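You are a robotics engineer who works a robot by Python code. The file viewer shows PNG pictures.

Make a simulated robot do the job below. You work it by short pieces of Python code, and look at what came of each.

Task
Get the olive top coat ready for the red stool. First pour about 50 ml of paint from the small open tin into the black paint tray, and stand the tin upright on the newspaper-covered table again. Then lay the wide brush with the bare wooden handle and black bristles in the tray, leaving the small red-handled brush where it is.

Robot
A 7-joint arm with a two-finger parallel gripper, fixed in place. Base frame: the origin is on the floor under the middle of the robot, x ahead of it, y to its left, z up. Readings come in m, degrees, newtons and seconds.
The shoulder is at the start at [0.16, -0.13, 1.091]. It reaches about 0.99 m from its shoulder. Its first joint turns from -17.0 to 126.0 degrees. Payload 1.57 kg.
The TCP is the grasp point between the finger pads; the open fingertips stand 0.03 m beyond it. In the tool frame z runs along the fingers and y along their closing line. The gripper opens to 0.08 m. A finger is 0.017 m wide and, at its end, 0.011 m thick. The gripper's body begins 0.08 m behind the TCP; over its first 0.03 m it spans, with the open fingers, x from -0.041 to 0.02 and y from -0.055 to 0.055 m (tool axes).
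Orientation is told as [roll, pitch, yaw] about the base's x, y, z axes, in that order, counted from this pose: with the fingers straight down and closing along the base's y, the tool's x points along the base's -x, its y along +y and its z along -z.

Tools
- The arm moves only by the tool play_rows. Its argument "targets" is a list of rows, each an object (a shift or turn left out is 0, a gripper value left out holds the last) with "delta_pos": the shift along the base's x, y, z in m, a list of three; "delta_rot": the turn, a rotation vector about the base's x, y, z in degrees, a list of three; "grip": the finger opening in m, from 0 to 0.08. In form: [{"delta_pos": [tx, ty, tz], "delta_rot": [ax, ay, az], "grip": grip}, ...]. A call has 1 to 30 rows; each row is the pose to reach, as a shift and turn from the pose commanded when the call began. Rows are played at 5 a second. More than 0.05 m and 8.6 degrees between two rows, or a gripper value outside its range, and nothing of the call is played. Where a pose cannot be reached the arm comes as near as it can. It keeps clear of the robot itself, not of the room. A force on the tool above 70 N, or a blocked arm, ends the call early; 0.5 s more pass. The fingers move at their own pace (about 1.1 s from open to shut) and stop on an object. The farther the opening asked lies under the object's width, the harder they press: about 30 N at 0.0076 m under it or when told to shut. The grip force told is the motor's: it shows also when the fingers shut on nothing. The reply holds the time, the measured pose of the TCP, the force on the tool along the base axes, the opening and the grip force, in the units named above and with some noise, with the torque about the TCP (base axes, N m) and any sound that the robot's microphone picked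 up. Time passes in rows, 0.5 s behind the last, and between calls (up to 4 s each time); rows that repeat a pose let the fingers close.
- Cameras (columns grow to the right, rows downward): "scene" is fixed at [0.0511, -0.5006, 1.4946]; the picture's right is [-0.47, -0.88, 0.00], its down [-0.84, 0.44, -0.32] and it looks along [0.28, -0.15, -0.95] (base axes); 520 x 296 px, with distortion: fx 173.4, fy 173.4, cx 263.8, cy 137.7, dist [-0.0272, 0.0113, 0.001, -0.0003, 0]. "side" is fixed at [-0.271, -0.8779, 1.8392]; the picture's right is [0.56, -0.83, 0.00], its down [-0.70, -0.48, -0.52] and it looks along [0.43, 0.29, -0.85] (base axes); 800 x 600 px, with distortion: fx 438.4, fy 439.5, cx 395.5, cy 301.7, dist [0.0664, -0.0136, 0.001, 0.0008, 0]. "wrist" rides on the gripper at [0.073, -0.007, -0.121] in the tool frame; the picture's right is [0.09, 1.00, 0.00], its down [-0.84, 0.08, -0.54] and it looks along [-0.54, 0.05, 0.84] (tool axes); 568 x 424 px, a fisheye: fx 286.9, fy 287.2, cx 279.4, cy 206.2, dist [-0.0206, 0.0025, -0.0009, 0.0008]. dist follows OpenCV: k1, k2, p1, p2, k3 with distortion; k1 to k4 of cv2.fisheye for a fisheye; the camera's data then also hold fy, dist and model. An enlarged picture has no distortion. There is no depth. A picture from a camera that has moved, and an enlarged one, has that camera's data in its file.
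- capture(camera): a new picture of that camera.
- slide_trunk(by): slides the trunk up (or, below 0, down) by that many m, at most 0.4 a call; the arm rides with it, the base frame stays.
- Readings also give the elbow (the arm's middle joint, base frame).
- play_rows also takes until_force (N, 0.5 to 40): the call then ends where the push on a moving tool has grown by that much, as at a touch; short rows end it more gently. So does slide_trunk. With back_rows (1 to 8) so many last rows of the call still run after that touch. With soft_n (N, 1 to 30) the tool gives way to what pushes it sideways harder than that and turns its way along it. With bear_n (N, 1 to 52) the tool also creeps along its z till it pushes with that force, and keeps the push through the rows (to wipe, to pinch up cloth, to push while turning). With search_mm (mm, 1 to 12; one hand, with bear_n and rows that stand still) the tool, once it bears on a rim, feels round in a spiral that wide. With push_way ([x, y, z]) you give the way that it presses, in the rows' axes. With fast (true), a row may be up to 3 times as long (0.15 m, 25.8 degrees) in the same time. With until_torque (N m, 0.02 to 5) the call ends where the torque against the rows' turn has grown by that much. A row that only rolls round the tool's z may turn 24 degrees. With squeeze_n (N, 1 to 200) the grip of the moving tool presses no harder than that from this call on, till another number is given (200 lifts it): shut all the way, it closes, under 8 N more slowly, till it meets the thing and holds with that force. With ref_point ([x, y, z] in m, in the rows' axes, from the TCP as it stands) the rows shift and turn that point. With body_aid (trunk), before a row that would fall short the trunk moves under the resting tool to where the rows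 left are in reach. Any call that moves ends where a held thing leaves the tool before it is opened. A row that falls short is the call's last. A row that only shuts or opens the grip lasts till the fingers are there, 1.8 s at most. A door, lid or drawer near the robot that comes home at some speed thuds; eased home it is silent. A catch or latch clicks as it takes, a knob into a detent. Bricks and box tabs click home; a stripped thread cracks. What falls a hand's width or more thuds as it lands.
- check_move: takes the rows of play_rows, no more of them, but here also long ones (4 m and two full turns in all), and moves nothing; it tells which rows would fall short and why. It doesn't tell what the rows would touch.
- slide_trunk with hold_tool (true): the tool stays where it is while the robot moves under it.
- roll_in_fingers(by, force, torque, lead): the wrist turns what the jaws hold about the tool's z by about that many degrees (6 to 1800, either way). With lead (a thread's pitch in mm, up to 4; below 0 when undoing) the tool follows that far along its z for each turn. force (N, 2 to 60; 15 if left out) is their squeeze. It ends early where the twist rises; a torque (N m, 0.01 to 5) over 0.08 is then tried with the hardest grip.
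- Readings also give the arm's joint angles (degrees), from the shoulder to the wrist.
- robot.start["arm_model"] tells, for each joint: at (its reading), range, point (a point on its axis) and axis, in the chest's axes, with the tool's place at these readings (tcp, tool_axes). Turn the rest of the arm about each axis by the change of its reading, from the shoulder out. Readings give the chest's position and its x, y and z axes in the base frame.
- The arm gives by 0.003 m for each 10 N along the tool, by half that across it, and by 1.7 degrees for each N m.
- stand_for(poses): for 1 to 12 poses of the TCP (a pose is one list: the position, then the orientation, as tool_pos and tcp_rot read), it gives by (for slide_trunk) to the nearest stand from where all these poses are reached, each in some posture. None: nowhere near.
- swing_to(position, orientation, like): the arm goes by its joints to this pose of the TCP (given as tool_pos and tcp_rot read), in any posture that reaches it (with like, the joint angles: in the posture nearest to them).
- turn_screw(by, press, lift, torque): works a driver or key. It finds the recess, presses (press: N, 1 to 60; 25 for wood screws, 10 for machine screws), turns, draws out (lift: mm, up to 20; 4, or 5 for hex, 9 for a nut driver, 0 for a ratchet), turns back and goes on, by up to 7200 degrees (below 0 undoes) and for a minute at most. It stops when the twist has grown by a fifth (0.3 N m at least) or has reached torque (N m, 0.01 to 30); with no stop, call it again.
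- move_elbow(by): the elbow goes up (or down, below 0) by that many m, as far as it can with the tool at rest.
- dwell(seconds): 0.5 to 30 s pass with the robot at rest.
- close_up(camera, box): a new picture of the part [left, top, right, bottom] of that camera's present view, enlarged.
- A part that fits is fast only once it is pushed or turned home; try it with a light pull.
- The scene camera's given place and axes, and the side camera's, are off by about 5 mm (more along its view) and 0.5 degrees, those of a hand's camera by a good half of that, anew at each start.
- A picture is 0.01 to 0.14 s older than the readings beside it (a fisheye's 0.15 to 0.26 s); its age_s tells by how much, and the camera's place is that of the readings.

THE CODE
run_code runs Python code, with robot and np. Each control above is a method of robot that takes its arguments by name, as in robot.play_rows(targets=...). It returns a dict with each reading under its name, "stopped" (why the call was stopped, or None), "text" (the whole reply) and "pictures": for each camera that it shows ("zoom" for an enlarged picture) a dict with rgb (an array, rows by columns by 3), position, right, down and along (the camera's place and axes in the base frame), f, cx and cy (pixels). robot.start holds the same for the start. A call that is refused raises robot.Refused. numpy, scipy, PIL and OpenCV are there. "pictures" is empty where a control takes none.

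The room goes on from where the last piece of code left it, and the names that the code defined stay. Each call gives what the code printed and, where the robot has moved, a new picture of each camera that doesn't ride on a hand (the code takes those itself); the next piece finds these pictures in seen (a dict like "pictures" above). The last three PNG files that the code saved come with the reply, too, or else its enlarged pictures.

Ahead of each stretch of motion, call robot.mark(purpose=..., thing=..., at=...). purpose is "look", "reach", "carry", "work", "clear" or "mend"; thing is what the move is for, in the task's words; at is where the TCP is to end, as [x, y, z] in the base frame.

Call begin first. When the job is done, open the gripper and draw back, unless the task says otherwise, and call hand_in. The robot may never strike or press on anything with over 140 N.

Request:
begin()

```text
The code runs in /workdir/runs/start0.
time: 0.0
tool_pos: [0.7095, -0.0354, 1.0631]
tcp_rot: [0.0, 0.1, 0.0]
wrist_force: [0.2, 0.7, 0.0]
moment: [0.03, 0.05, 0.0]
width: 0.0798
grip_force: 0.0
joint angles: [-13.5, 28.3, -5.2, 90.6, 2.8, 61.1, 7.6]
elbow: [0.3797, -0.0792, 1.4259]
trunk travel left (down, up): [-0.666, 0.124]
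chest position: [0.1613, 0.0011, 1.0903]
chest axes: [[1.0, 0.0, -0.0006], [0.0, 1.0, -0.0003], [0.0006, 0.0003, 1.0]]
at 0 s; pictures: scene, side
```

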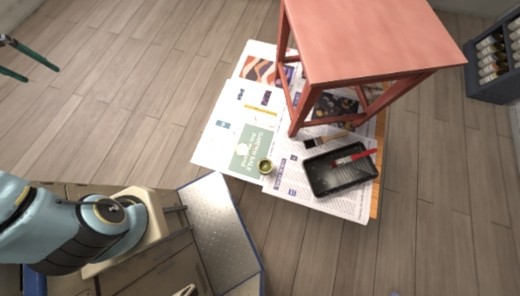

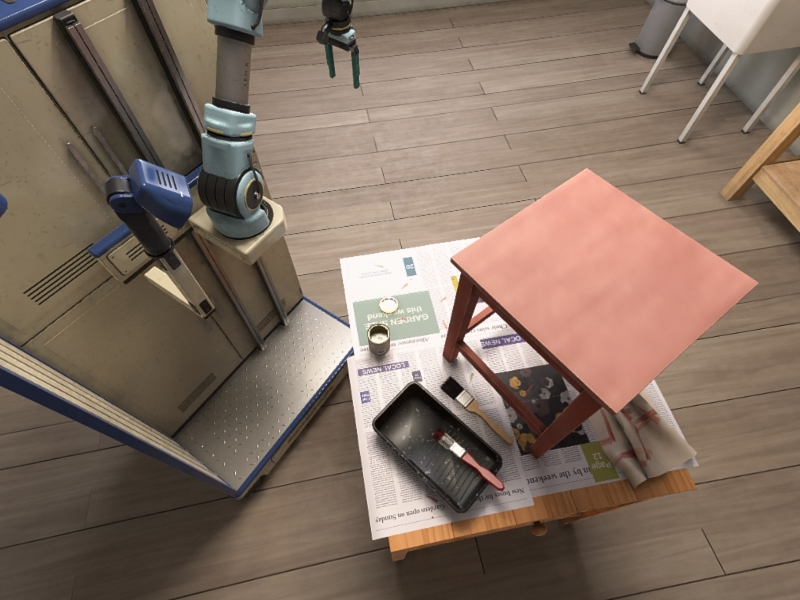

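```python
from PIL import Image
import cv2
S=robot.start
print({k:v for k,v in S.items() if k not in('pictures','text')})
for k,p in S['pictures'].items():
    print(k,{a:b for a,b in p.items() if a!='rgb'})
def save(p,name):
    Image.fromarray(np.asarray(p['rgb']).astype(np.uint8)).save(name)
z1=robot.close_up(camera='side',box=[340,280,560,530])['pictures']['zoom']
z2=robot.close_up(camera='scene',box=[220,110,400,220])['pictures']['zoom']
for z in (z1,z2): print({a:b for a,b in z.items() if a!='rgb'}, z['rgb'].shape)
w=robot.capture(camera='wrist')['pictures']['wrist']
save(z1,'z1.png');save(z2,'z2.png');save(w,'w.png')
```

```text
{'stopped': None, 'time': 0.0, 'tool_pos': [0.7095, -0.0354, 1.0631], 'tcp_rot': [0.0, 0.1, 0.0], 'wrist_force': [0.2, 0.7, 0.0], 'moment': [0.03, 0.05, 0.0], 'width': 0.0798, 'grip_force': 0.0, 'joint angles': [-13.5, 28.3, -5.2, 90.6, 2.8, 61.1, 7.6], 'elbow': [0.3797, -0.0792, 1.4259], 'trunk travel left (down, up)': [-0.666, 0.124], 'chest position': [0.1613, 0.0011, 1.0903], 'chest axes': [[1.0, 0.0, -0.0006], [0.0, 1.0, -0.0003], [0.0006, 0.0003, 1.0]], 'arm_model': {'at': [-13.46, 28.34, -5.19, 90.65, 2.79, 61.13, 7.56], 'range': [[-15.0, 124.0], [-18.0, 155.0], [-147.0, 147.0], [2.0, 147.0], [-164.0, 164.0], [-115.0, 115.0], [-172.0, 172.0]], 'point': [[-0.0006, -0.1303, -0.0996], [-0.0006, -0.1303, 0.0004], [0.0551, -0.117, 0.1068], [0.2193, -0.0814, 0.3366], [0.3369, -0.0639, 0.3157], [0.5479, -0.0359, 0.1985], [0.5479, -0.036, 0.1285]], 'axis': [[0.0006, 0.0003, -1.0], [-0.2328, 0.9725, 0.0002], [0.4612, 0.1102, 0.8804], [-0.1544, 0.9871, -0.0427], [0.8685, 0.115, -0.4822], [-0.1313, 0.9913, -0.0001], [0.0007, 0.0, -1.0]], 'slides': [False, False, False, False, False, False, False], 'tcp': [0.5481, -0.036, -0.0265], 'tool_axes':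 [[-1.0, 0.0003, -0.0007], [0.0003, 1.0, 0.0], [0.0007, 0.0, -1.0]]}}
scene {'position': array([ 0.0511, -0.5006,  1.4946]), 'right': array([-0.4673, -0.8841,  0.    ]), 'down': array([-0.8374,  0.4427, -0.3207]), 'along': array([ 0.2835, -0.1499, -0.9472]), 'f': 173.4, 'cx': 263.8, 'cy': 137.7, 'fy': 173.4, 'dist': array([-0.0272,  0.0113,  0.001 , -0.0003,  0.    ]), 'model': 'radial', 'age_s': 0.025}
wrist {'position': array([ 0.6363, -0.0413,  1.1843]), 'right': array([-9.210e-02,  9.958e-01, -8.000e-04]), 'down': array([0.8364, 0.0778, 0.5425]), 'along': array([ 0.5403,  0.0493, -0.84  ]), 'f': 286.9, 'cx': 279.4, 'cy': 206.2, 'fy': 287.2, 'dist': array([-0.0206,  0.0025, -0.0009,  0.0008]), 'model': 'fisheye', 'age_s': 0.183}
side {'position': array([-0.271 , -0.8779,  1.8392]), 'right': array([ 0.5644, -0.8255,  0.    ]), 'down': array([-0.7047, -0.4817, -0.521 ]), 'along': array([ 0.4301,  0.294 , -0.8536]), 'f': 438.4, 'cx': 395.5, 'cy': 301.7, 'fy': 439.5, 'dist': array([ 0.0664, -0.0136,  0.001 ,  0.0008,  0.    ]), 'model': 'radial', 'age_s': 0.017}
{'position': array([-0.271 , -0.8779,  1.8392]), 'right': array([ 0.5644, -0.8255,  0.    ]), 'down': array([-0.7047, -0.4817, -0.521 ]), 'along': array([ 0.4301,  0.294 , -0.8536]), 'f': 1075.6, 'cx': 268.1, 'cy': 52.9, 'age_s': 0.017} (602, 800, 3)
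{'position': array([ 0.0511, -0.5006,  1.4946]), 'right': array([-0.4673, -0.8841,  0.    ]), 'down': array([-0.8374,  0.4427, -0.3207]), 'along': array([ 0.2835, -0.1499, -0.9472]), 'f': 458.8, 'cx': 135.3, 'cy': 74.5, 'age_s': 0.025} (295, 520, 3)
at 0 s; pictures: z1.png, z2.png, w.png
```

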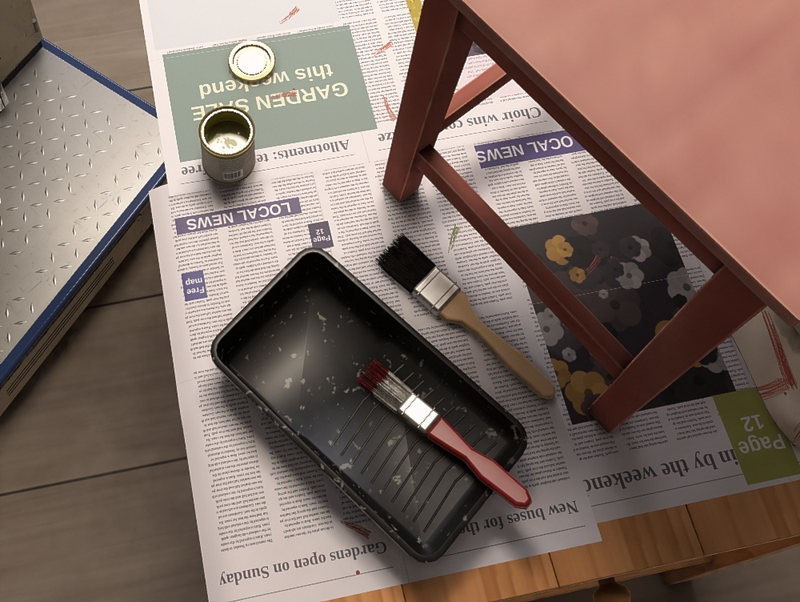

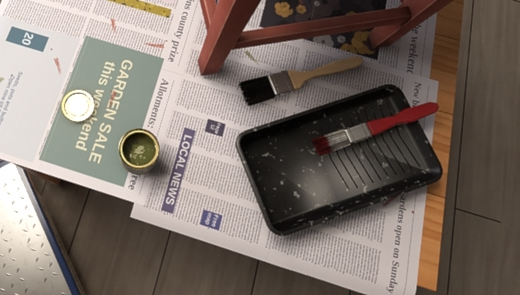

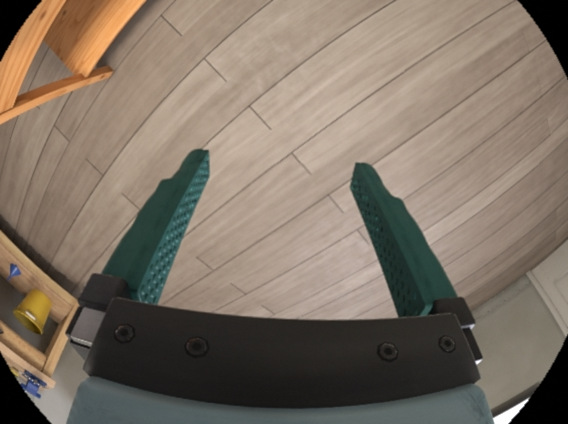

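```python
Z={}
def cu(cam,box,name):
    p=robot.close_up(camera=cam,box=box)['pictures']['zoom']; Z[name]=p; save(p,name+'.png'); print(name,p['rgb'].shape,p['f'],p['cx'],p['cy']); return p
cu('side',[345,290,425,360],'tin_side')
cu('scene',[238,140,288,180],'tin_scene')
```

```text
tin_side (602, 800, 3) 3781.6 490.7 100.9
tin_scene (295, 520, 3) 1277.9 265.8 -17.0
at 0 s; pictures: tin_side.png, tin_scene.png
```

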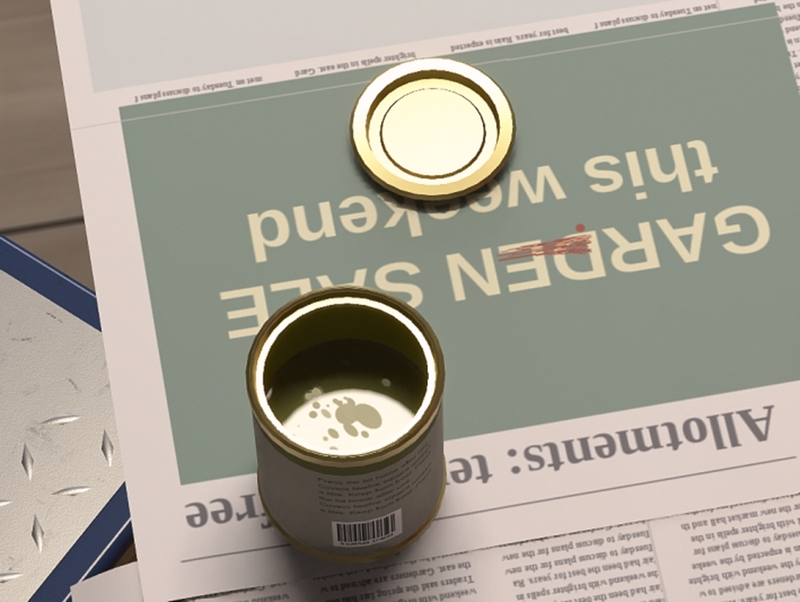

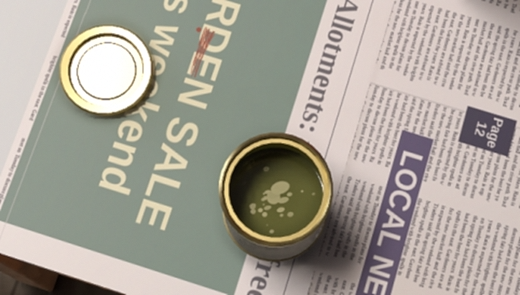

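```python
def ray(p,u,v):
    f=p['f'];fy=p.get('fy',f)
    if 'dist' in p and p.get('dist') is not None:
        K=np.array([[f,0,p['cx']],[0,fy,p['cy']],[0,0,1.]])
        pt=np.array([[[u,v]]],float)
        if p['model']=='fisheye': x,y=cv2.fisheye.undistortPoints(pt,K,np.array(p['dist'],float))[0,0]
        else: x,y=cv2.undistortPoints(pt,K,np.array(p['dist'],float))[0,0]
    else: x,y=(u-p['cx'])/f,(v-p['cy'])/f
    d=x*np.array(p['right'])+y*np.array(p['down'])+np.array(p['along'])
    return np.array(p['position']),d/np.linalg.norm(d)
def proj(p,P):
    P=np.atleast_2d(P)-np.array(p['position'])
    c=np.stack([P@np.array(p['right']),P@np.array(p['down']),P@np.array(p['along'])],1)
    f=p['f'];fy=p.get('fy',f)
    K=np.array([[f,0,p['cx']],[0,fy,p['cy']],[0,0,1.]])
    if p.get('dist') is not None:
        if p['model']=='fisheye': return cv2.fisheye.projectPoints(c[:,None,:],np.zeros(3),np.zeros(3),K,np.array(p['dist'],float))[0][:,0]
        return cv2.projectPoints(c,np.zeros(3),np.zeros(3),K,np.array(p['dist'],float))[0][:,0]
    return np.stack([f*c[:,0]/c[:,2]+p['cx'],f*c[:,1]/c[:,2]+p['cy']],1)
def tri(*obs):
    A=np.zeros((3,3));b=np.zeros(3);R=[]
    for p,u,v in obs:
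        o,d=ray(p,u,v);M=np.eye(3)-np.outer(d,d);A+=M;b+=M@o;R.append((o,M))
    P=np.linalg.solve(A,b)
    return P,[float(np.linalg.norm(M@(P-o))) for o,M in R]
def onz(p,u,v,z):
    o,d=ray(p,u,v);return o+d*(z-o[2])/d[2]
np.set_printoptions(precision=4,suppress=True)
a,b=Z['tin_side'],Z['tin_scene']
print('lid',tri((a,433,131),(b,106,70)))
print('tin top',tri((a,346,376),(b,276,188)))
print('blob',tri((a,356,413),(b,277,192)))
print('colon',tri((a,511,463),(b,277.5,125)))
for n,p1,p2 in [('page12',(320,235),(215,128)),('free map',(194,286),(210,219)),('red handle end',(528,501),(438,107)),('wood handle end',(551,395),(362,61)),('green corner',(349,25),(167,59)),('green corner2',(376,129),(167,59)),('leg1',(400,201),(203,76)),('leg2',(610,430),(371,48)),('stain',(357,572),(396,228)),('newspaper corner',(602,541),(436,81))]:
    print(n,tri((z1,*p1),(z2,*p2)))
s0=S['pictures']
print('stool',tri((s0['side'],451,260),(s0['scene'],311,85)),tri((s0['side'],615,413),(s0['scene'],468,62)))
cu('side',[365,365,525,520],'tray_side');cu('scene',[296,122,386,206],'tray_scene')
```

```text
lid (array([ 0.2561, -0.5035,  0.7697]), [0.008737031286183531, 0.008737031286183592])
tin top (array([ 0.1405, -0.5532,  0.8311]), [0.008354044253824328, 0.008354044253824262])
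blob (array([ 0.1421, -0.5549,  0.8057]), [0.008350094564208755, 0.008350094564208732])
colon (array([ 0.1889, -0.5813,  0.724 ]), [0.00915583255014192, 0.00915583255014192])
page12 (array([ 0.1224, -0.6839,  0.7623]), [0.007489924315183921, 0.007489924315183939])
free map (array([ 0.0044, -0.6052,  0.7505]), [0.008365039376127906, 0.008365039376127897])
red handle end (array([-0.0099, -0.98  ,  0.8286]), [0.0038809201859085155, 0.0038809201859085493])
wood handle end (array([ 0.1059, -0.9603,  0.7706]), [0.005505930488257703, 0.0055059304882577])
green corner (array([ 0.2116, -0.6278,  0.9929]), [0.01153628888090973, 0.01153628888090958])
green corner2 (array([ 0.257 , -0.6695,  0.7795]), [0.00786252805172316, 0.00786252805172312])
leg1 (array([ 0.2203, -0.7265,  0.7191]), [0.004373766089515558, 0.004373766089515666])
leg2 (array([ 0.1257, -1.0284,  0.7134]), [0.0029991327464456603, 0.0029991327464454817])
stain (array([-0.1377, -0.88  ,  0.7118]), [0.007715626681786857, 0.0077156266817868776])
newspaper corner (array([ 0.0192, -1.0611,  0.7519]), [0.005788997731124622, 0.005788997731124339])
stool (array([ 0.1941, -0.6878,  1.1889]), [0.004750438291262457, 0.004750438291262398]) (array([ 0.085 , -1.0316,  1.1886]), [0.0033134707244599267, 0.003313470724459855])
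tray_side (602, 800, 3) 1739.9 205.4 -248.5
tray_scene (295, 520, 3) 601.9 -11.0 55.4
at 0 s; pictures: tray_side.png, tray_scene.png
```

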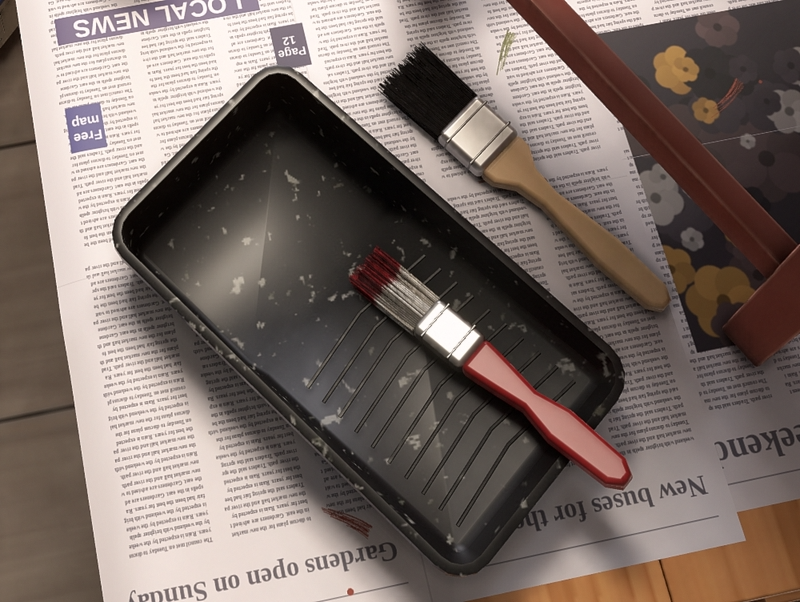

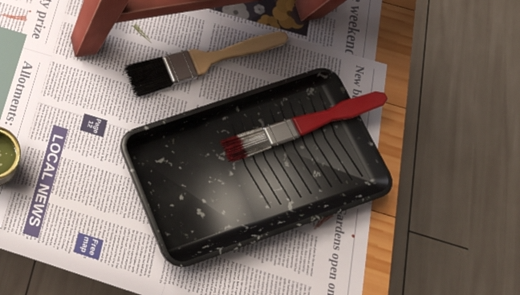

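```python
cu('side',[300,10,400,100],'g_side');cu('scene',[0,30,75,90],'g_scene');cu('side',[420,150,780,480],'stool_side')
```

```text
g_side (602, 800, 3) 3072.3 714.7 1991.8
g_scene (295, 520, 3) 833.6 1354.3 526.7
stool_side (602, 800, 3) 808.8 75.4 277.3
at 0 s; pictures: g_side.png, g_scene.png, stool_side.png
```

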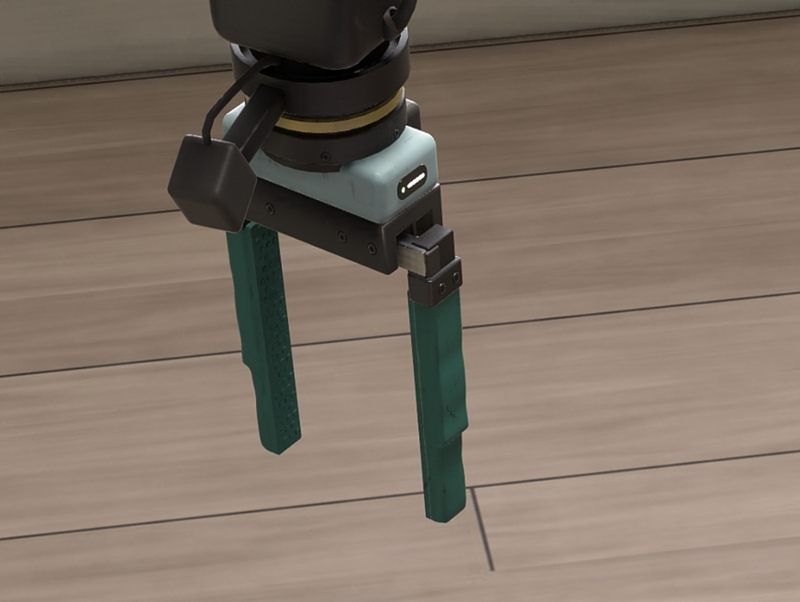

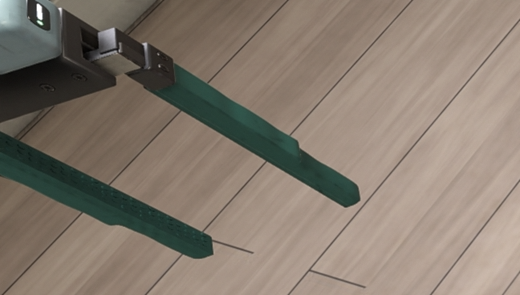

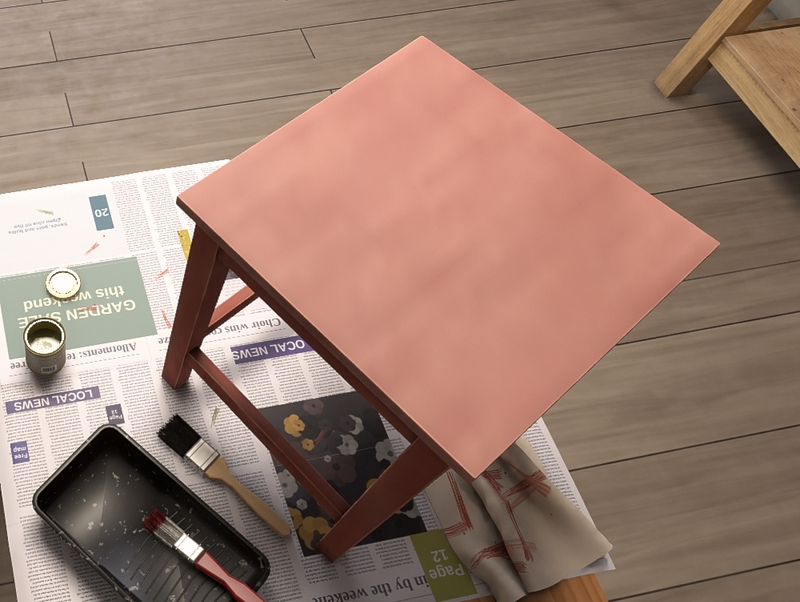

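```python
import time
t=time.time()
T={'side':[],'scene':[]}
for l in (335,435):
    for tp in (235,315,395,470):
        T['side'].append(robot.close_up(camera='side',box=[l,tp,l+120,tp+90])['pictures']['zoom'])
for l in (188,255,320):
    for tp in (65,105,145,185):
        T['scene'].append(robot.close_up(camera='scene',box=[l,tp,l+79,tp+45])['pictures']['zoom'])
print(time.time()-t)
X0,X1,Y0,Y1,RES=-0.2,0.5,-1.1,-0.3,0.0006
def grid(z,X0=X0,X1=X1,Y0=Y0,Y1=Y1,RES=RES):
    xs=np.arange(X0,X1,RES);ys=np.arange(Y1,Y0,-RES)
    gx,gy=np.meshgrid(xs,ys);return np.stack([gx,gy,np.full_like(gx,z)],-1)
def fproj(p,P):
    P=P-np.array(p['position']);x=P@np.array(p['right']);y=P@np.array(p['down']);z=P@np.array(p['along'])
    f=p['f'];fy=p.get('fy',f)
    if p.get('dist') is not None and p['model']=='fisheye':
        r=np.hypot(x,y)+1e-12;th=np.arctan2(r,z);k=p['dist'];td=th*(1+k[0]*th**2+k[1]*th**4+k[2]*th**6+k[3]*th**8)
        return np.stack([f*td*x/r+p['cx'],fy*td*y/r+p['cy']],-1)
    x=x/z;y=y/z
    if p.get('dist') is not None:
        k1,k2,p1,p2,k3=p['dist'];r2=x*x+y*y;g=1+k1*r2+k2*r2*r2+k3*r2**3
        x,y=x*g+2*p1*x*y+p2*(r2+2*x*x),y*g+p1*(r2+2*y*y)+2*p2*x*y
    return np.stack([f*x+p['cx'],fy*y+p['cy']],-1)
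def ortho(ps,G):
    out=np.zeros(G.shape,np.uint8)
    for p in ps:
        uv=fproj(p,G).astype(np.float32);h,w=p['rgb'].shape[:2]
        m=(uv[...,0]>1)&(uv[...,0]<w-2)&(uv[...,1]>1)&(uv[...,1]<h-2)
        im=cv2.remap(np.asarray(p['rgb']).astype(np.uint8),uv[...,0],uv[...,1],cv2.INTER_LINEAR);out[m]=im[m]
    return out
G=grid(0.75)
Oa=ortho(T['side'],G);Ob=ortho(T['scene'],G)
Image.fromarray(Oa).save('oa.png');Image.fromarray(Ob).save('ob.png')
```

```text
6.531927824020386
at 0 s; pictures: oa.png, ob.png
```

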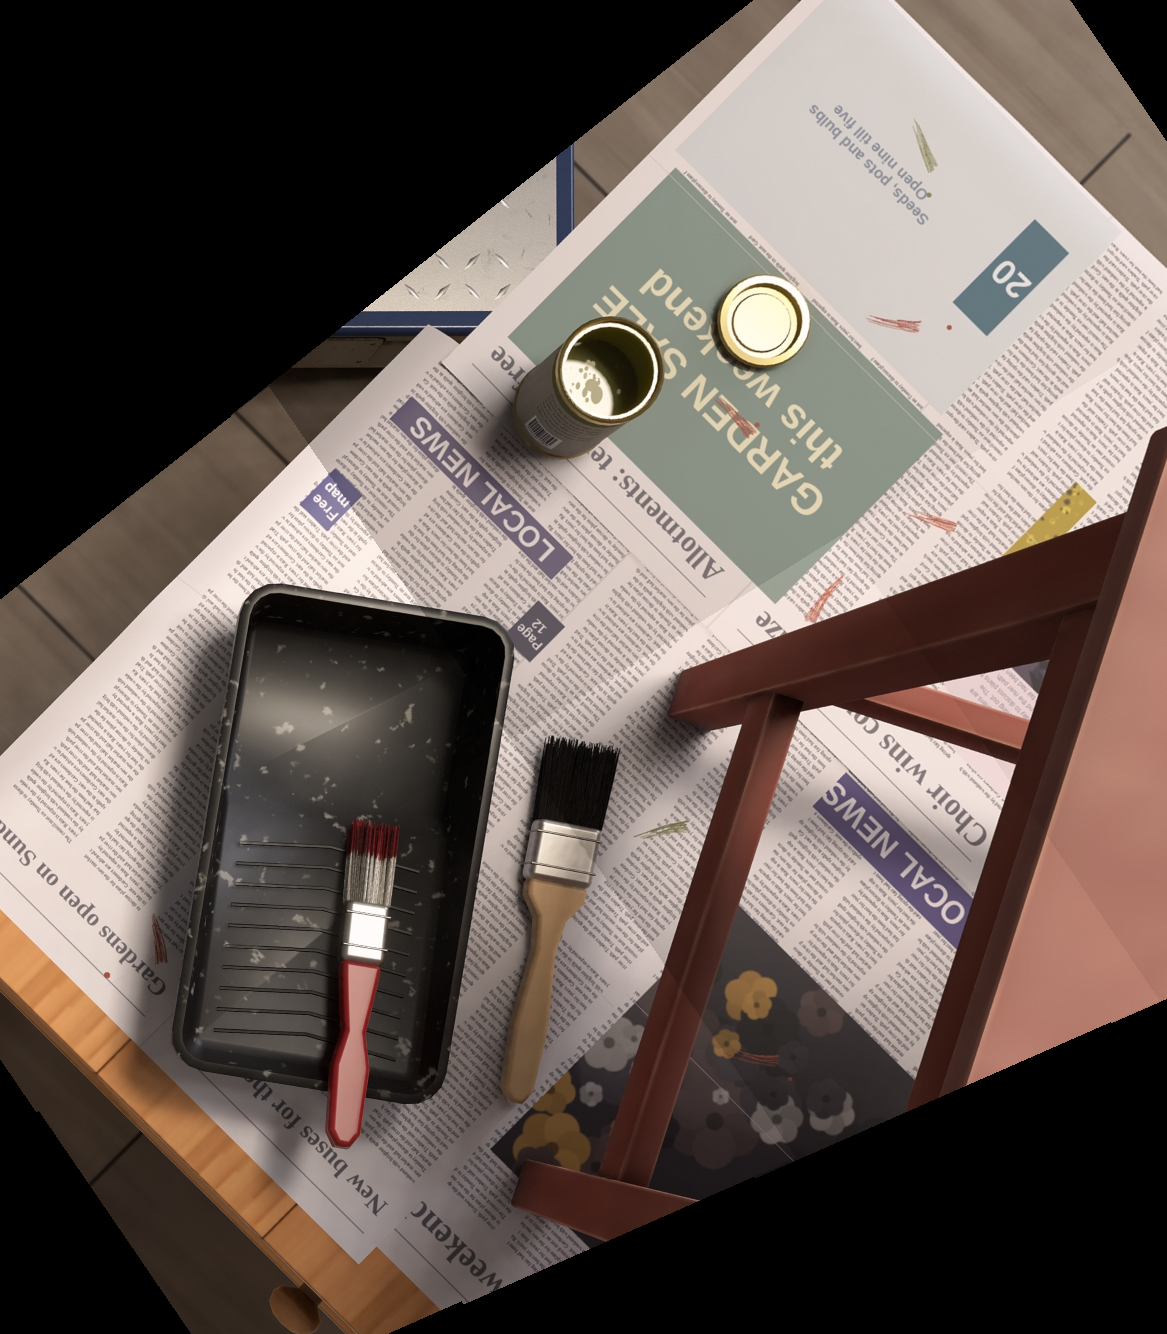

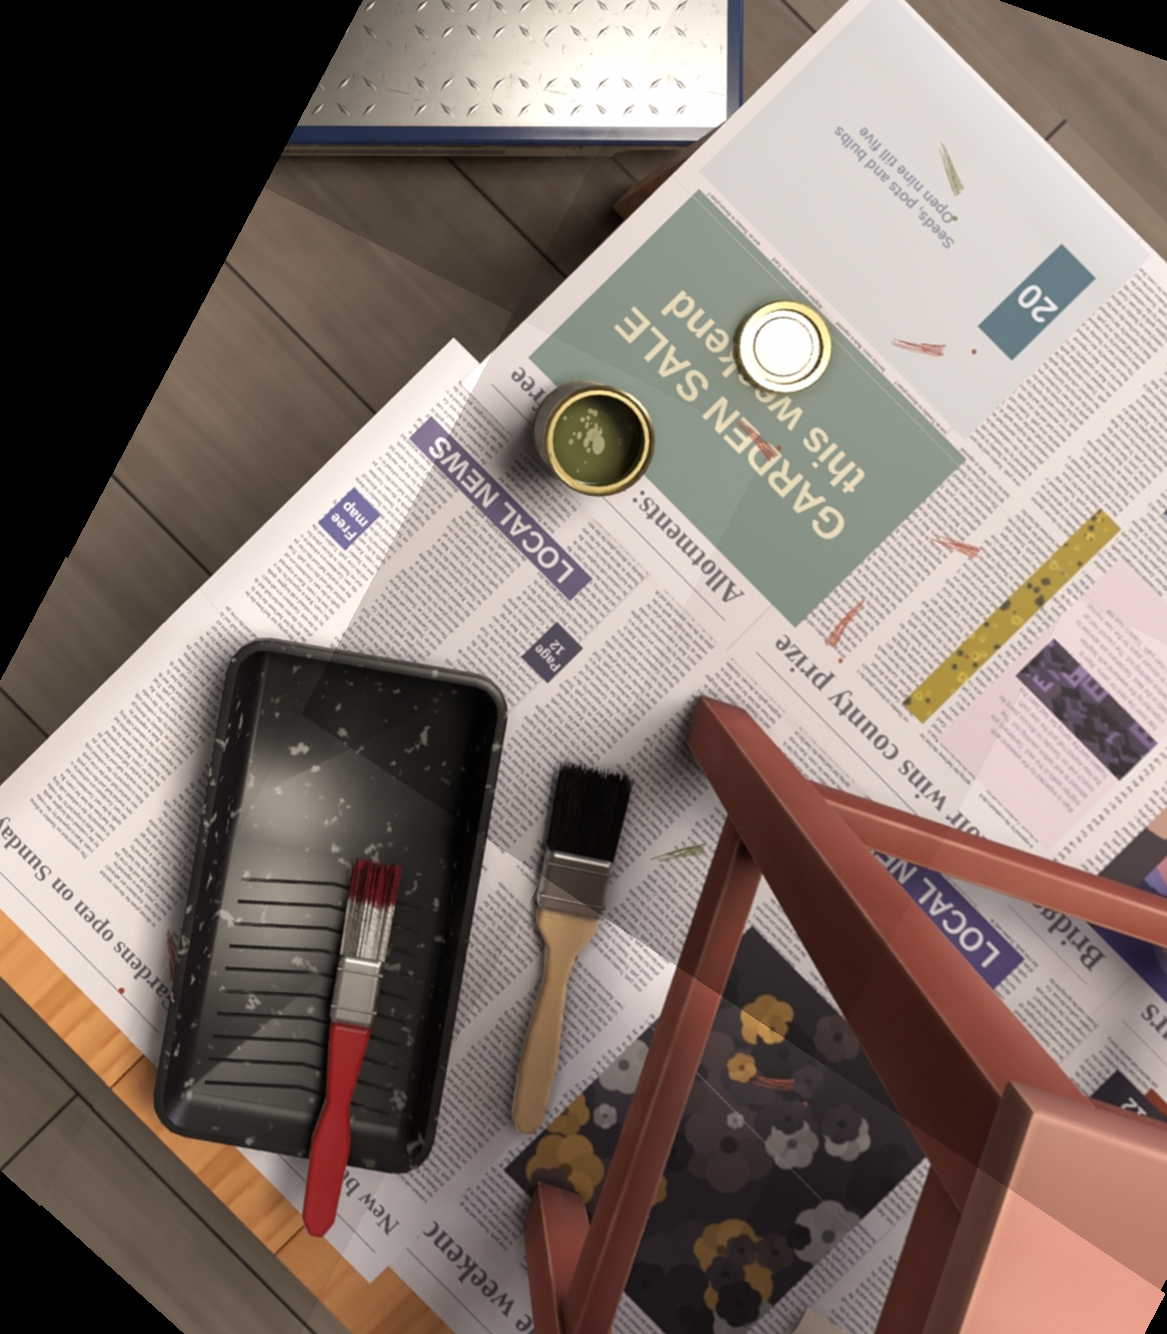

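```python
from scipy.spatial.transform import Rotation as Rot
from scipy.optimize import least_squares
def match(Oa,Ob,maxd=80,thr=1.5):
    sift=cv2.SIFT_create(contrastThreshold=0.02)
    ga=cv2.GaussianBlur(cv2.cvtColor(Oa,cv2.COLOR_RGB2GRAY),(0,0),1);gb=cv2.GaussianBlur(cv2.cvtColor(Ob,cv2.COLOR_RGB2GRAY),(0,0),1)
    ka,da=sift.detectAndCompute(ga,None);kb,db=sift.detectAndCompute(gb,None)
    ms=cv2.BFMatcher().knnMatch(da,db,k=2)
    pa=np.array([ka[m.queryIdx].pt for m,n in ms if m.distance<0.8*n.distance]);pb=np.array([kb[m.trainIdx].pt for m,n in ms if m.distance<0.8*n.distance])
    k=np.linalg.norm(pa-pb,axis=1)<maxd;pa,pb=pa[k],pb[k]
    H,inl=cv2.findHomography(pa,pb,cv2.RANSAC,thr);inl=inl.ravel()>0
    return pa[inl],pb[inl],H
pa,pb,H=match(Oa,Ob);print(len(pa),H)
def o2w(p,z=0.75,X0=X0,Y1=Y1,RES=RES):
    p=np.atleast_2d(p);return np.stack([X0+p[:,0]*RES,Y1-p[:,1]*RES,np.full(len(p),z)],1)
# floor tiles
F={'side':[],'scene':[]}
for box in ([260,60,460,210],[400,40,600,190],[280,140,480,290],[180,400,380,550]):
    F['side'].append(robot.close_up(camera='side',box=box)['pictures']['zoom'])
for box in ([60,20,200,100],[150,0,290,80],[90,90,230,170],[250,200,390,280]):
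    F['scene'].append(robot.close_up(camera='scene',box=box)['pictures']['zoom'])
Gf=grid(0,-0.4,2.6,-1.2,1.2,0.003)
Fa=ortho([s0['side']]+F['side'],Gf);Fb=ortho([s0['scene']]+F['scene'],Gf)
Image.fromarray(np.hstack([Fa,Fb])).save('f.png')
R0=np.diag([-1.,1,-1])
def Rof(rpy): return Rot.from_euler('xyz',rpy,degrees=True).as_matrix()@R0
def rpyof(R): return Rot.from_matrix(R@R0.T).as_euler('xyz',degrees=True)
tips=np.array([[sx*0.0085,sy*yy,0.03] for sy in(1,-1) for yy in (0.04,0.051) for sx in (1,-1)])
tw=np.array(S['tool_pos'])+tips@Rof(S['tcp_rot']).T
ims=[]
for n in('g_side','g_scene'):
    im=np.array(Z[n]['rgb']).astype(np.uint8).copy();uv=fproj(Z[n],tw);print(n,uv.round(1).tolist())
    for u,v in uv: cv2.circle(im,(int(u),int(v)),2,(255,0,0),-1)
    Image.fromarray(im).save(n+'.png')
```

```text
3783 [[ 0.9991 -0.0079 22.2555]
 [ 0.0061  1.0005 16.2066]
 [-0.      0.      1.    ]]
g_side [[309.9, 439.3], [333.5, 420.8], [290.4, 431.0], [314.1, 412.7], [454.0, 500.3], [477.2, 481.2], [474.2, 508.8], [497.4, 489.6]]
g_scene [[208.0, 263.1], [206.0, 243.9], [189.6, 269.8], [187.8, 250.4], [338.3, 215.8], [335.3, 197.4], [355.8, 209.5], [352.7, 191.2]]
at 0 s; pictures: f.png, g_side.png, g_scene.png
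```

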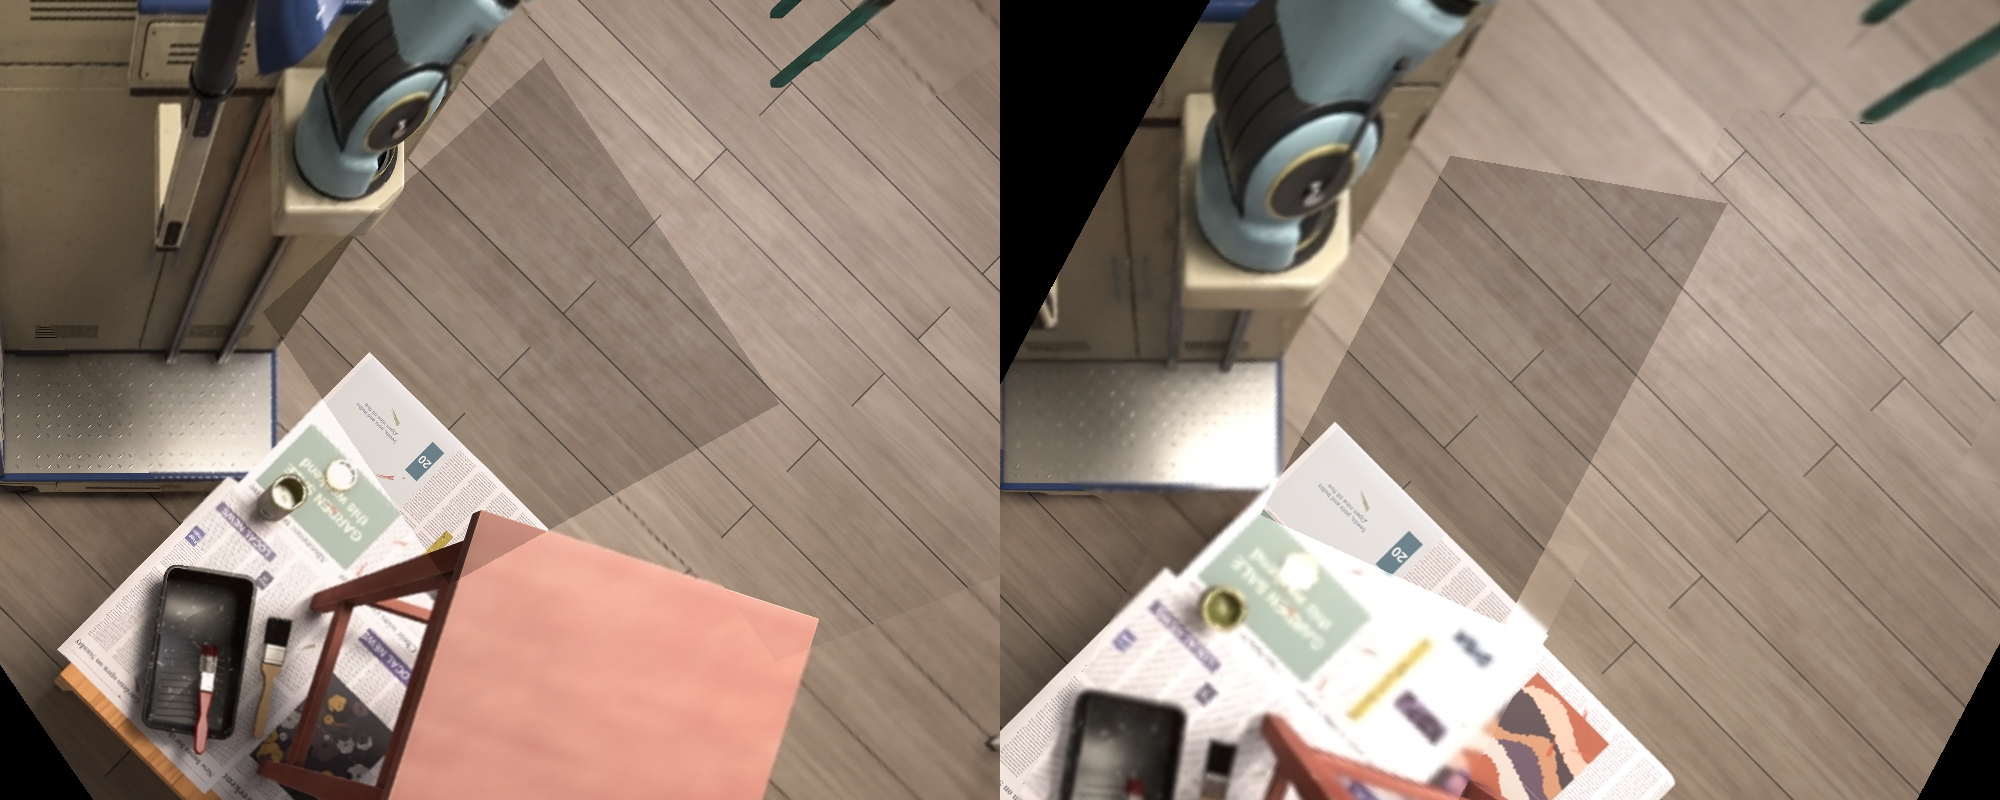

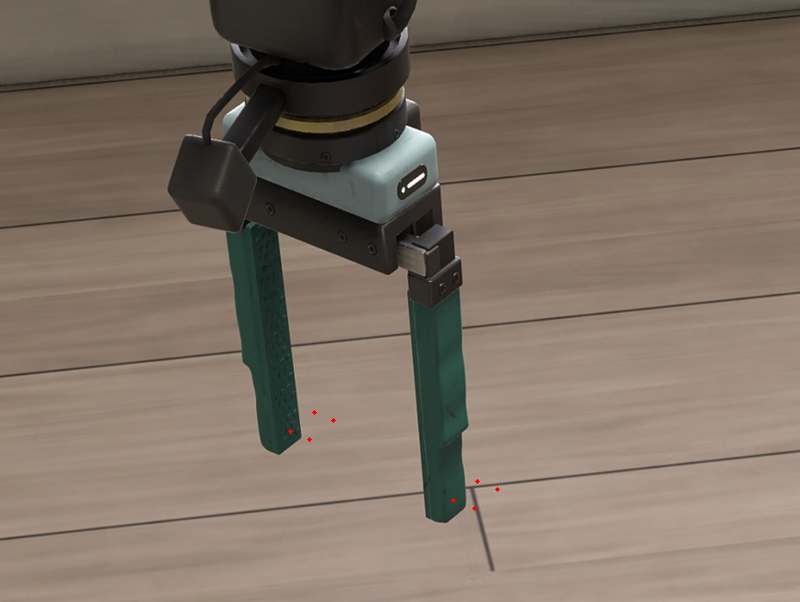

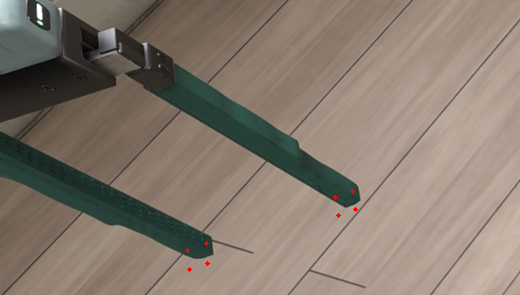

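```python
def nrm(p,P):
    P=np.atleast_2d(P)-np.array(p['position']);z=P@np.array(p['along'])
    return np.stack([P@np.array(p['right'])/z,P@np.array(p['down'])/z],1)
def corr(p,c):
    q=dict(p);A=np.stack([p['right'],p['down'],p['along']],1)
    B=A@Rot.from_rotvec(c[3:]).as_matrix()
    q['position']=np.array(p['position'])+A@c[:3];q['right'],q['down'],q['along']=B.T;return q
def nplane(p,n,z):
    d=n[:,:1]*p['right']+n[:,1:]*p['down']+p['along'];return p['position']+d*((z-p['position'][2])/d[:,2:])
rng=np.random.default_rng(0);k=rng.choice(len(pa),400,replace=False)
na=nrm(s0['side'],o2w(pa[k]));nb=nrm(s0['scene'],o2w(pb[k]))
fl=np.array([[563,313,578,316],[595,281,611,284],[498,379,511,382],[530,347,544,350],[629,247,645,250],[661,215,678,218],[852,406,871,410],[884,374,904,378],[786,472,803,477],[819,439,837,444],[721,538,737,543],[753,506,770,510],[917,339,939,344],[950,307,972,312],[465,413,477,416]],float)
fa=nrm(s0['side'],o2w(fl[:,:2],0,-0.4,1.2,0.003));fb=nrm(s0['scene'],o2w(fl[:,2:],0,-0.4,1.2,0.003))
def pn(p,uv): uv=np.atleast_2d(np.array(uv,float));return (uv-[p['cx'],p['cy']])/p['f']
ga=pn(Z['g_side'],[[279,454],[301,437],[443,523],[465,506]]);gb=pn(Z['g_scene'],[[213,255],[211,236],[361,202],[358,184]]);gw=tw[[0,1,6,7]]
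sig=np.array([.004,.004,.007,.006,.006,.006])
def res0(x):
    A=corr(s0['side'],x[:6]);B=corr(s0['scene'],x[6:12]);zt=x[12]
    r=[(nplane(A,na,zt)-nplane(B,nb,zt))[:,:2].ravel()/0.001,(nplane(A,fa,0)-nplane(B,fb,0))[:,:2].ravel()/0.003,
       (nrm(A,gw)-ga).ravel()/0.0015,(nrm(B,gw)-gb).ravel()/0.005,x[:6]/sig,x[6:12]/sig]
    return np.concatenate(r)
sol=least_squares(res0,np.r_[np.zeros(12),0.75]);x=sol.x;cov=np.linalg.inv(sol.jac.T@sol.jac)
print(x,np.sqrt(np.diag(cov)),sol.cost);print(sol.fun[800:].round(1))
CA,CB,ZT=x[:6],x[6:12],x[12]
def t2(p1,p2):
    A=corr(s0['side'],CA);B=corr(s0['scene'],CB);out=[]
    for base,C,pp in((s0['side'],A,p1),(s0['scene'],B,p2)):
        n=nrm(base,o2w(np.array(pp,float)))[0];q=dict(C);q.update(dist=None,f=1,fy=1,cx=0,cy=0);out.append((q,*n))
    P,e=tri(*out);return P,round(e[0],4)
for n,p1,p2 in [('tin top',(609,372),(600,440)),('lid',(763,322),(783,347)),('blob',(592,389),(594,438)),('red end',(343,1143),(319,1232)),('red ferrule',(362,962),(352,1025)),('wide ferrule h',(558,881),(571,915)),('wide ferrule b',(569,827),(582,858)),('wide end',(517,1098),(527,1130)),('rib0',(241,843),(243,879)),('rib9',(214,1029),(206,1082)),('spot',(312,710),(299,749)),('spot2',(256,958),(253,1001))]:
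    print(n,*t2(p1,p2))
ss=corr(Z['stool_side'],CA)
print(tri((ss,178,198),(corr(s0['scene'],CB),311,85)),tri((ss,474,478),(corr(s0['scene'],CB),468,62)))
```

```text
[ 0.0007 -0.0042  0.0049  0.0029  0.0078  0.0029  0.0021  0.0004 -0.0089
 -0.0043  0.0041 -0.0051  0.783 ] [0.0029 0.0022 0.0043 0.001  0.0014 0.0022 0.0028 0.0018 0.0023 0.0009
 0.0013 0.0023 0.0038] 15.968707927367007
[-0.4 -0.  -0.7 -0.   0.1  0.1 -0.2  0.   0.2  0.   0.1  0.1  0.2 -0.9
  0.4 -0.8 -0.1  0.   0.   0.  -1.2  0.1 -1.2 -1.  -0.2  0.4  1.1  0.7
  0.4  0.3 -0.1  0.   0.2 -0.3  0.1  0.2  0.4 -0.3  0.1  0.1  0.   0.1
 -0.2  0.3 -0.3  0.2  0.2 -1.1  0.7  0.5  1.3  0.5  0.5  0.1 -1.3 -0.7
  0.7 -0.8]
tin top [ 0.1387 -0.558   0.8486] 0.0002
lid [ 0.2527 -0.5097  0.7875] 0.0003
blob [ 0.1391 -0.5593  0.8235] 0.0
red end [-0.0085 -0.9778  0.8477] 0.0006
red ferrule [ 0.0076 -0.879   0.8281] 0.0005
wide ferrule h [ 0.1301 -0.8335  0.7953] 0.0009
wide ferrule b [ 0.1369 -0.8021  0.7931] 0.0004
wide end [ 0.106  -0.9581  0.7933] 0.0004
rib0 [-0.0551 -0.8106  0.8044] 0.0001
rib9 [-0.0734 -0.9161  0.8192] 0.0004
spot [-0.0199 -0.7349  0.8167] 0.0034
spot2 [-0.0483 -0.8761  0.8107] 0.0002
(array([ 0.1943, -0.6907,  1.198 ]), [0.0007111365853169746, 0.0007111365853170417]) (array([ 0.0833, -1.0299,  1.2017]), [0.00031989607789091, 0.00031989607789116375])
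at 0 s; pictures: none, as the robot has not moved
```

```python
cu('side',[354,319,404,357],'t1');cu('scene',[249,157,281,175],'t2')
A=corr(Z['t1'],CA);B=corr(Z['t2'],CB)
def circ(c,r,z,n=90):
    t=np.linspace(0,2*np.pi,n,endpoint=False);return np.stack([c[0]+r*np.cos(t),c[1]+r*np.sin(t),np.full(n,z)],1)
def overlay(p,curves,name,scale=1,gamma=0.7):
    im=(255*(np.array(p['rgb'])/255.)**gamma).astype(np.uint8)
    im=cv2.resize(im,None,fx=scale,fy=scale,interpolation=cv2.INTER_CUBIC)
    cols=[(255,0,0),(0,255,255),(0,0,255),(255,0,255),(0,255,0),(255,128,0)]
    for i,C in enumerate(curves):
        for u,v in fproj(p,np.atleast_2d(C)):
            if abs(u)<5000 and abs(v)<5000: cv2.circle(im,(int(round((u+.5)*scale-.5)),int(round((v+.5)*scale-.5))),1,cols[i%6],-1)
    Image.fromarray(im).save(name)
c=[0.1387,-0.558]
cur=[circ(c,0.029,0.8486),circ(c,0.0235,0.8476),circ(c,0.029,0.783),circ(c,0.0275,0.8235)]
overlay(A,cur,'a.png',1.5);overlay(B,cur,'b.png',2.5)
```

```text
t1 (602, 800, 3) 6981.4 662.5 -275.3
t2 (295, 520, 3) 2533.5 242.6 -266.5
at 0 s; pictures: t2.png, a.png, b.png
```

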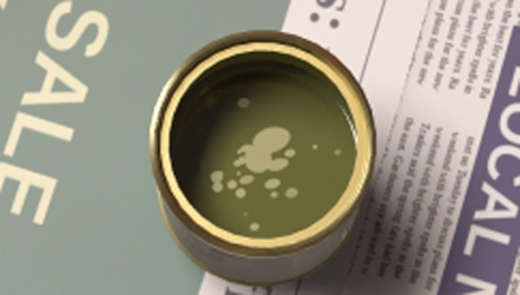

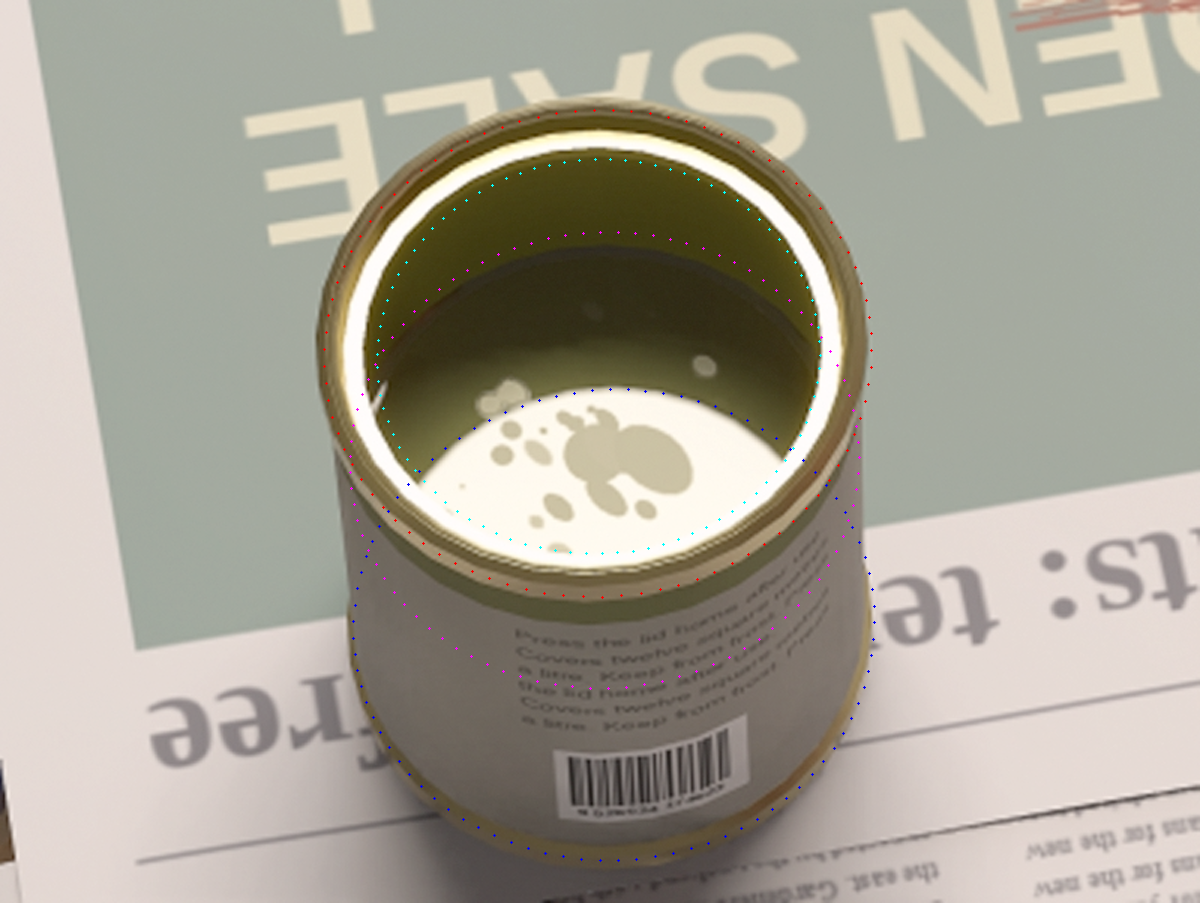

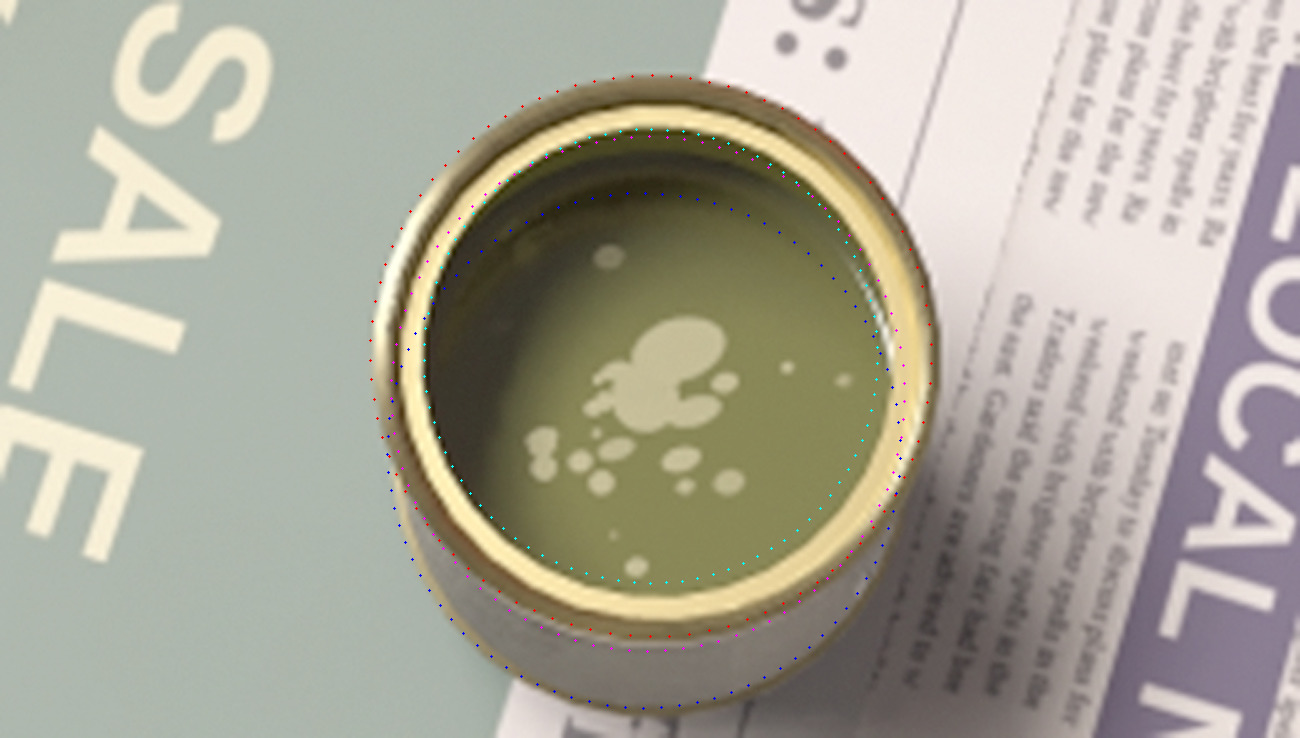

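```python
for n,p1,p2 in [('rimNW',(250,592),(237,648)),('rimNE',(508,632),(500,693)),('rimSW',(177,1055),(159,1124)),('rimSE',(435,1097),(421,1166)),('leg1 foot',(668,714),(686,739)),('leg1 foot b',(683,673),(703,696)),('leg2 foot',(523,1161),(539,1183))]:
    print(n,*t2(p1,p2))
for p1,p2 in [((704,366),(787,367)),((646,510),(729,482)),((502,455),(601,483)),((512,430),(581,461)),((536,521),(685,486)),((592,311),(609,257))]:
    print('bubble',tri((A,(p1[0]+.5)/1.5-.5,(p1[1]+.5)/1.5-.5),(B,(p2[0]+.5)/2.5-.5,(p2[1]+.5)/2.5-.5)))
Ta=corr(Z['tray_side'],CA);Tb=corr(Z['tray_scene'],CB)
g=(-0.12,0.24,-1.03,-0.62,0.0005)
def gridlines(im,g,step=0.05):
    im=im.copy()
    for xx in np.arange(np.ceil(g[0]/step)*step,g[1],step):
        u=int(round((xx-g[0])/g[4]));cv2.line(im,(u,0),(u,im.shape[0]),(0,200,255),1);cv2.putText(im,'%.2f'%xx,(u+2,12),0,0.4,(255,0,0))
    for yy in np.arange(np.ceil(g[2]/step)*step,g[3],step):
        v=int(round((g[3]-yy)/g[4]));cv2.line(im,(0,v),(im.shape[1],v),(0,200,255),1);cv2.putText(im,'%.2f'%yy,(2,v-2),0,0.4,(255,0,0))
    return im
gam=lambda im,g_=0.55:(255*(im/255.)**g_).astype(np.uint8)
Gr=grid(0.828,*g)
Image.fromarray(np.hstack([gridlines(gam(ortho([Ta],Gr)),g),gridlines(gam(ortho([Tb],Gr)),g)])).save('a.png')
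for i in range(3):
    r=robot.dwell(seconds=3);print(r['text'] if i==0 else (r['wrist_force'],r['moment']))
```

```text
rimNW [-0.0548 -0.6732  0.8315] 0.0001
rimNE [ 0.0878 -0.6965  0.8331] 0.0002
rimSW [-0.0965 -0.93    0.8339] 0.0008
rimSE [ 0.0461 -0.9538  0.8316] 0.0003
leg1 foot [ 0.1978 -0.7362  0.7853] 0.0003
leg1 foot b [ 0.2081 -0.7121  0.7824] 0.0004
leg2 foot [ 0.1137 -0.9958  0.7821] 0.0008
bubble (array([ 0.1328, -0.5709,  0.8642]), [0.0047879482455875, 0.004787948245587452])
bubble (array([ 0.1299, -0.5639,  0.8274]), [0.005267637363525342, 0.005267637363525356])
bubble (array([ 0.1323, -0.549 ,  0.8244]), [0.00012630178572355083, 0.00012630178572349492])
bubble (array([ 0.1353, -0.5482,  0.8245]), [0.00011951725202974106, 0.00011951725202975626])
bubble (array([ 0.1278, -0.5567,  0.8247]), [8.726249309874343e-05, 8.726249309873786e-05])
bubble (array([ 0.146 , -0.5566,  0.8483]), [0.004045084934979215, 0.004045084934979226])
time: 3.0
tool_pos: [0.7092, -0.0361, 1.064]
tcp_rot: [-0.1, 0.2, 0.0]
wrist_force: [0.0, -0.4, 0.0]
mean force: [-0.01, 0.0, 0.11]
moment: [-0.01, 0.01, 0.02]
width: 0.0798
grip_force: 0.0
joint angles: [-13.4, 28.4, -5.2, 90.6, 2.8, 61.2, 7.5]
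elbow: [0.3797, -0.0792, 1.4259]
trunk travel left (down, up): [-0.666, 0.124]
chest position: [0.1613, 0.0011, 1.0903]
chest axes: [[1.0, 0.0, -0.0006], [0.0, 1.0, -0.0003], [0.0006, 0.0003, 1.0]]
([0.8, 0.1, 0.0], [0.04, -0.01, 0.03])
([0.6, -0.1, 0.1], [-0.05, 0.0, -0.01])
at 9 s; pictures: scene, side, a.png
```

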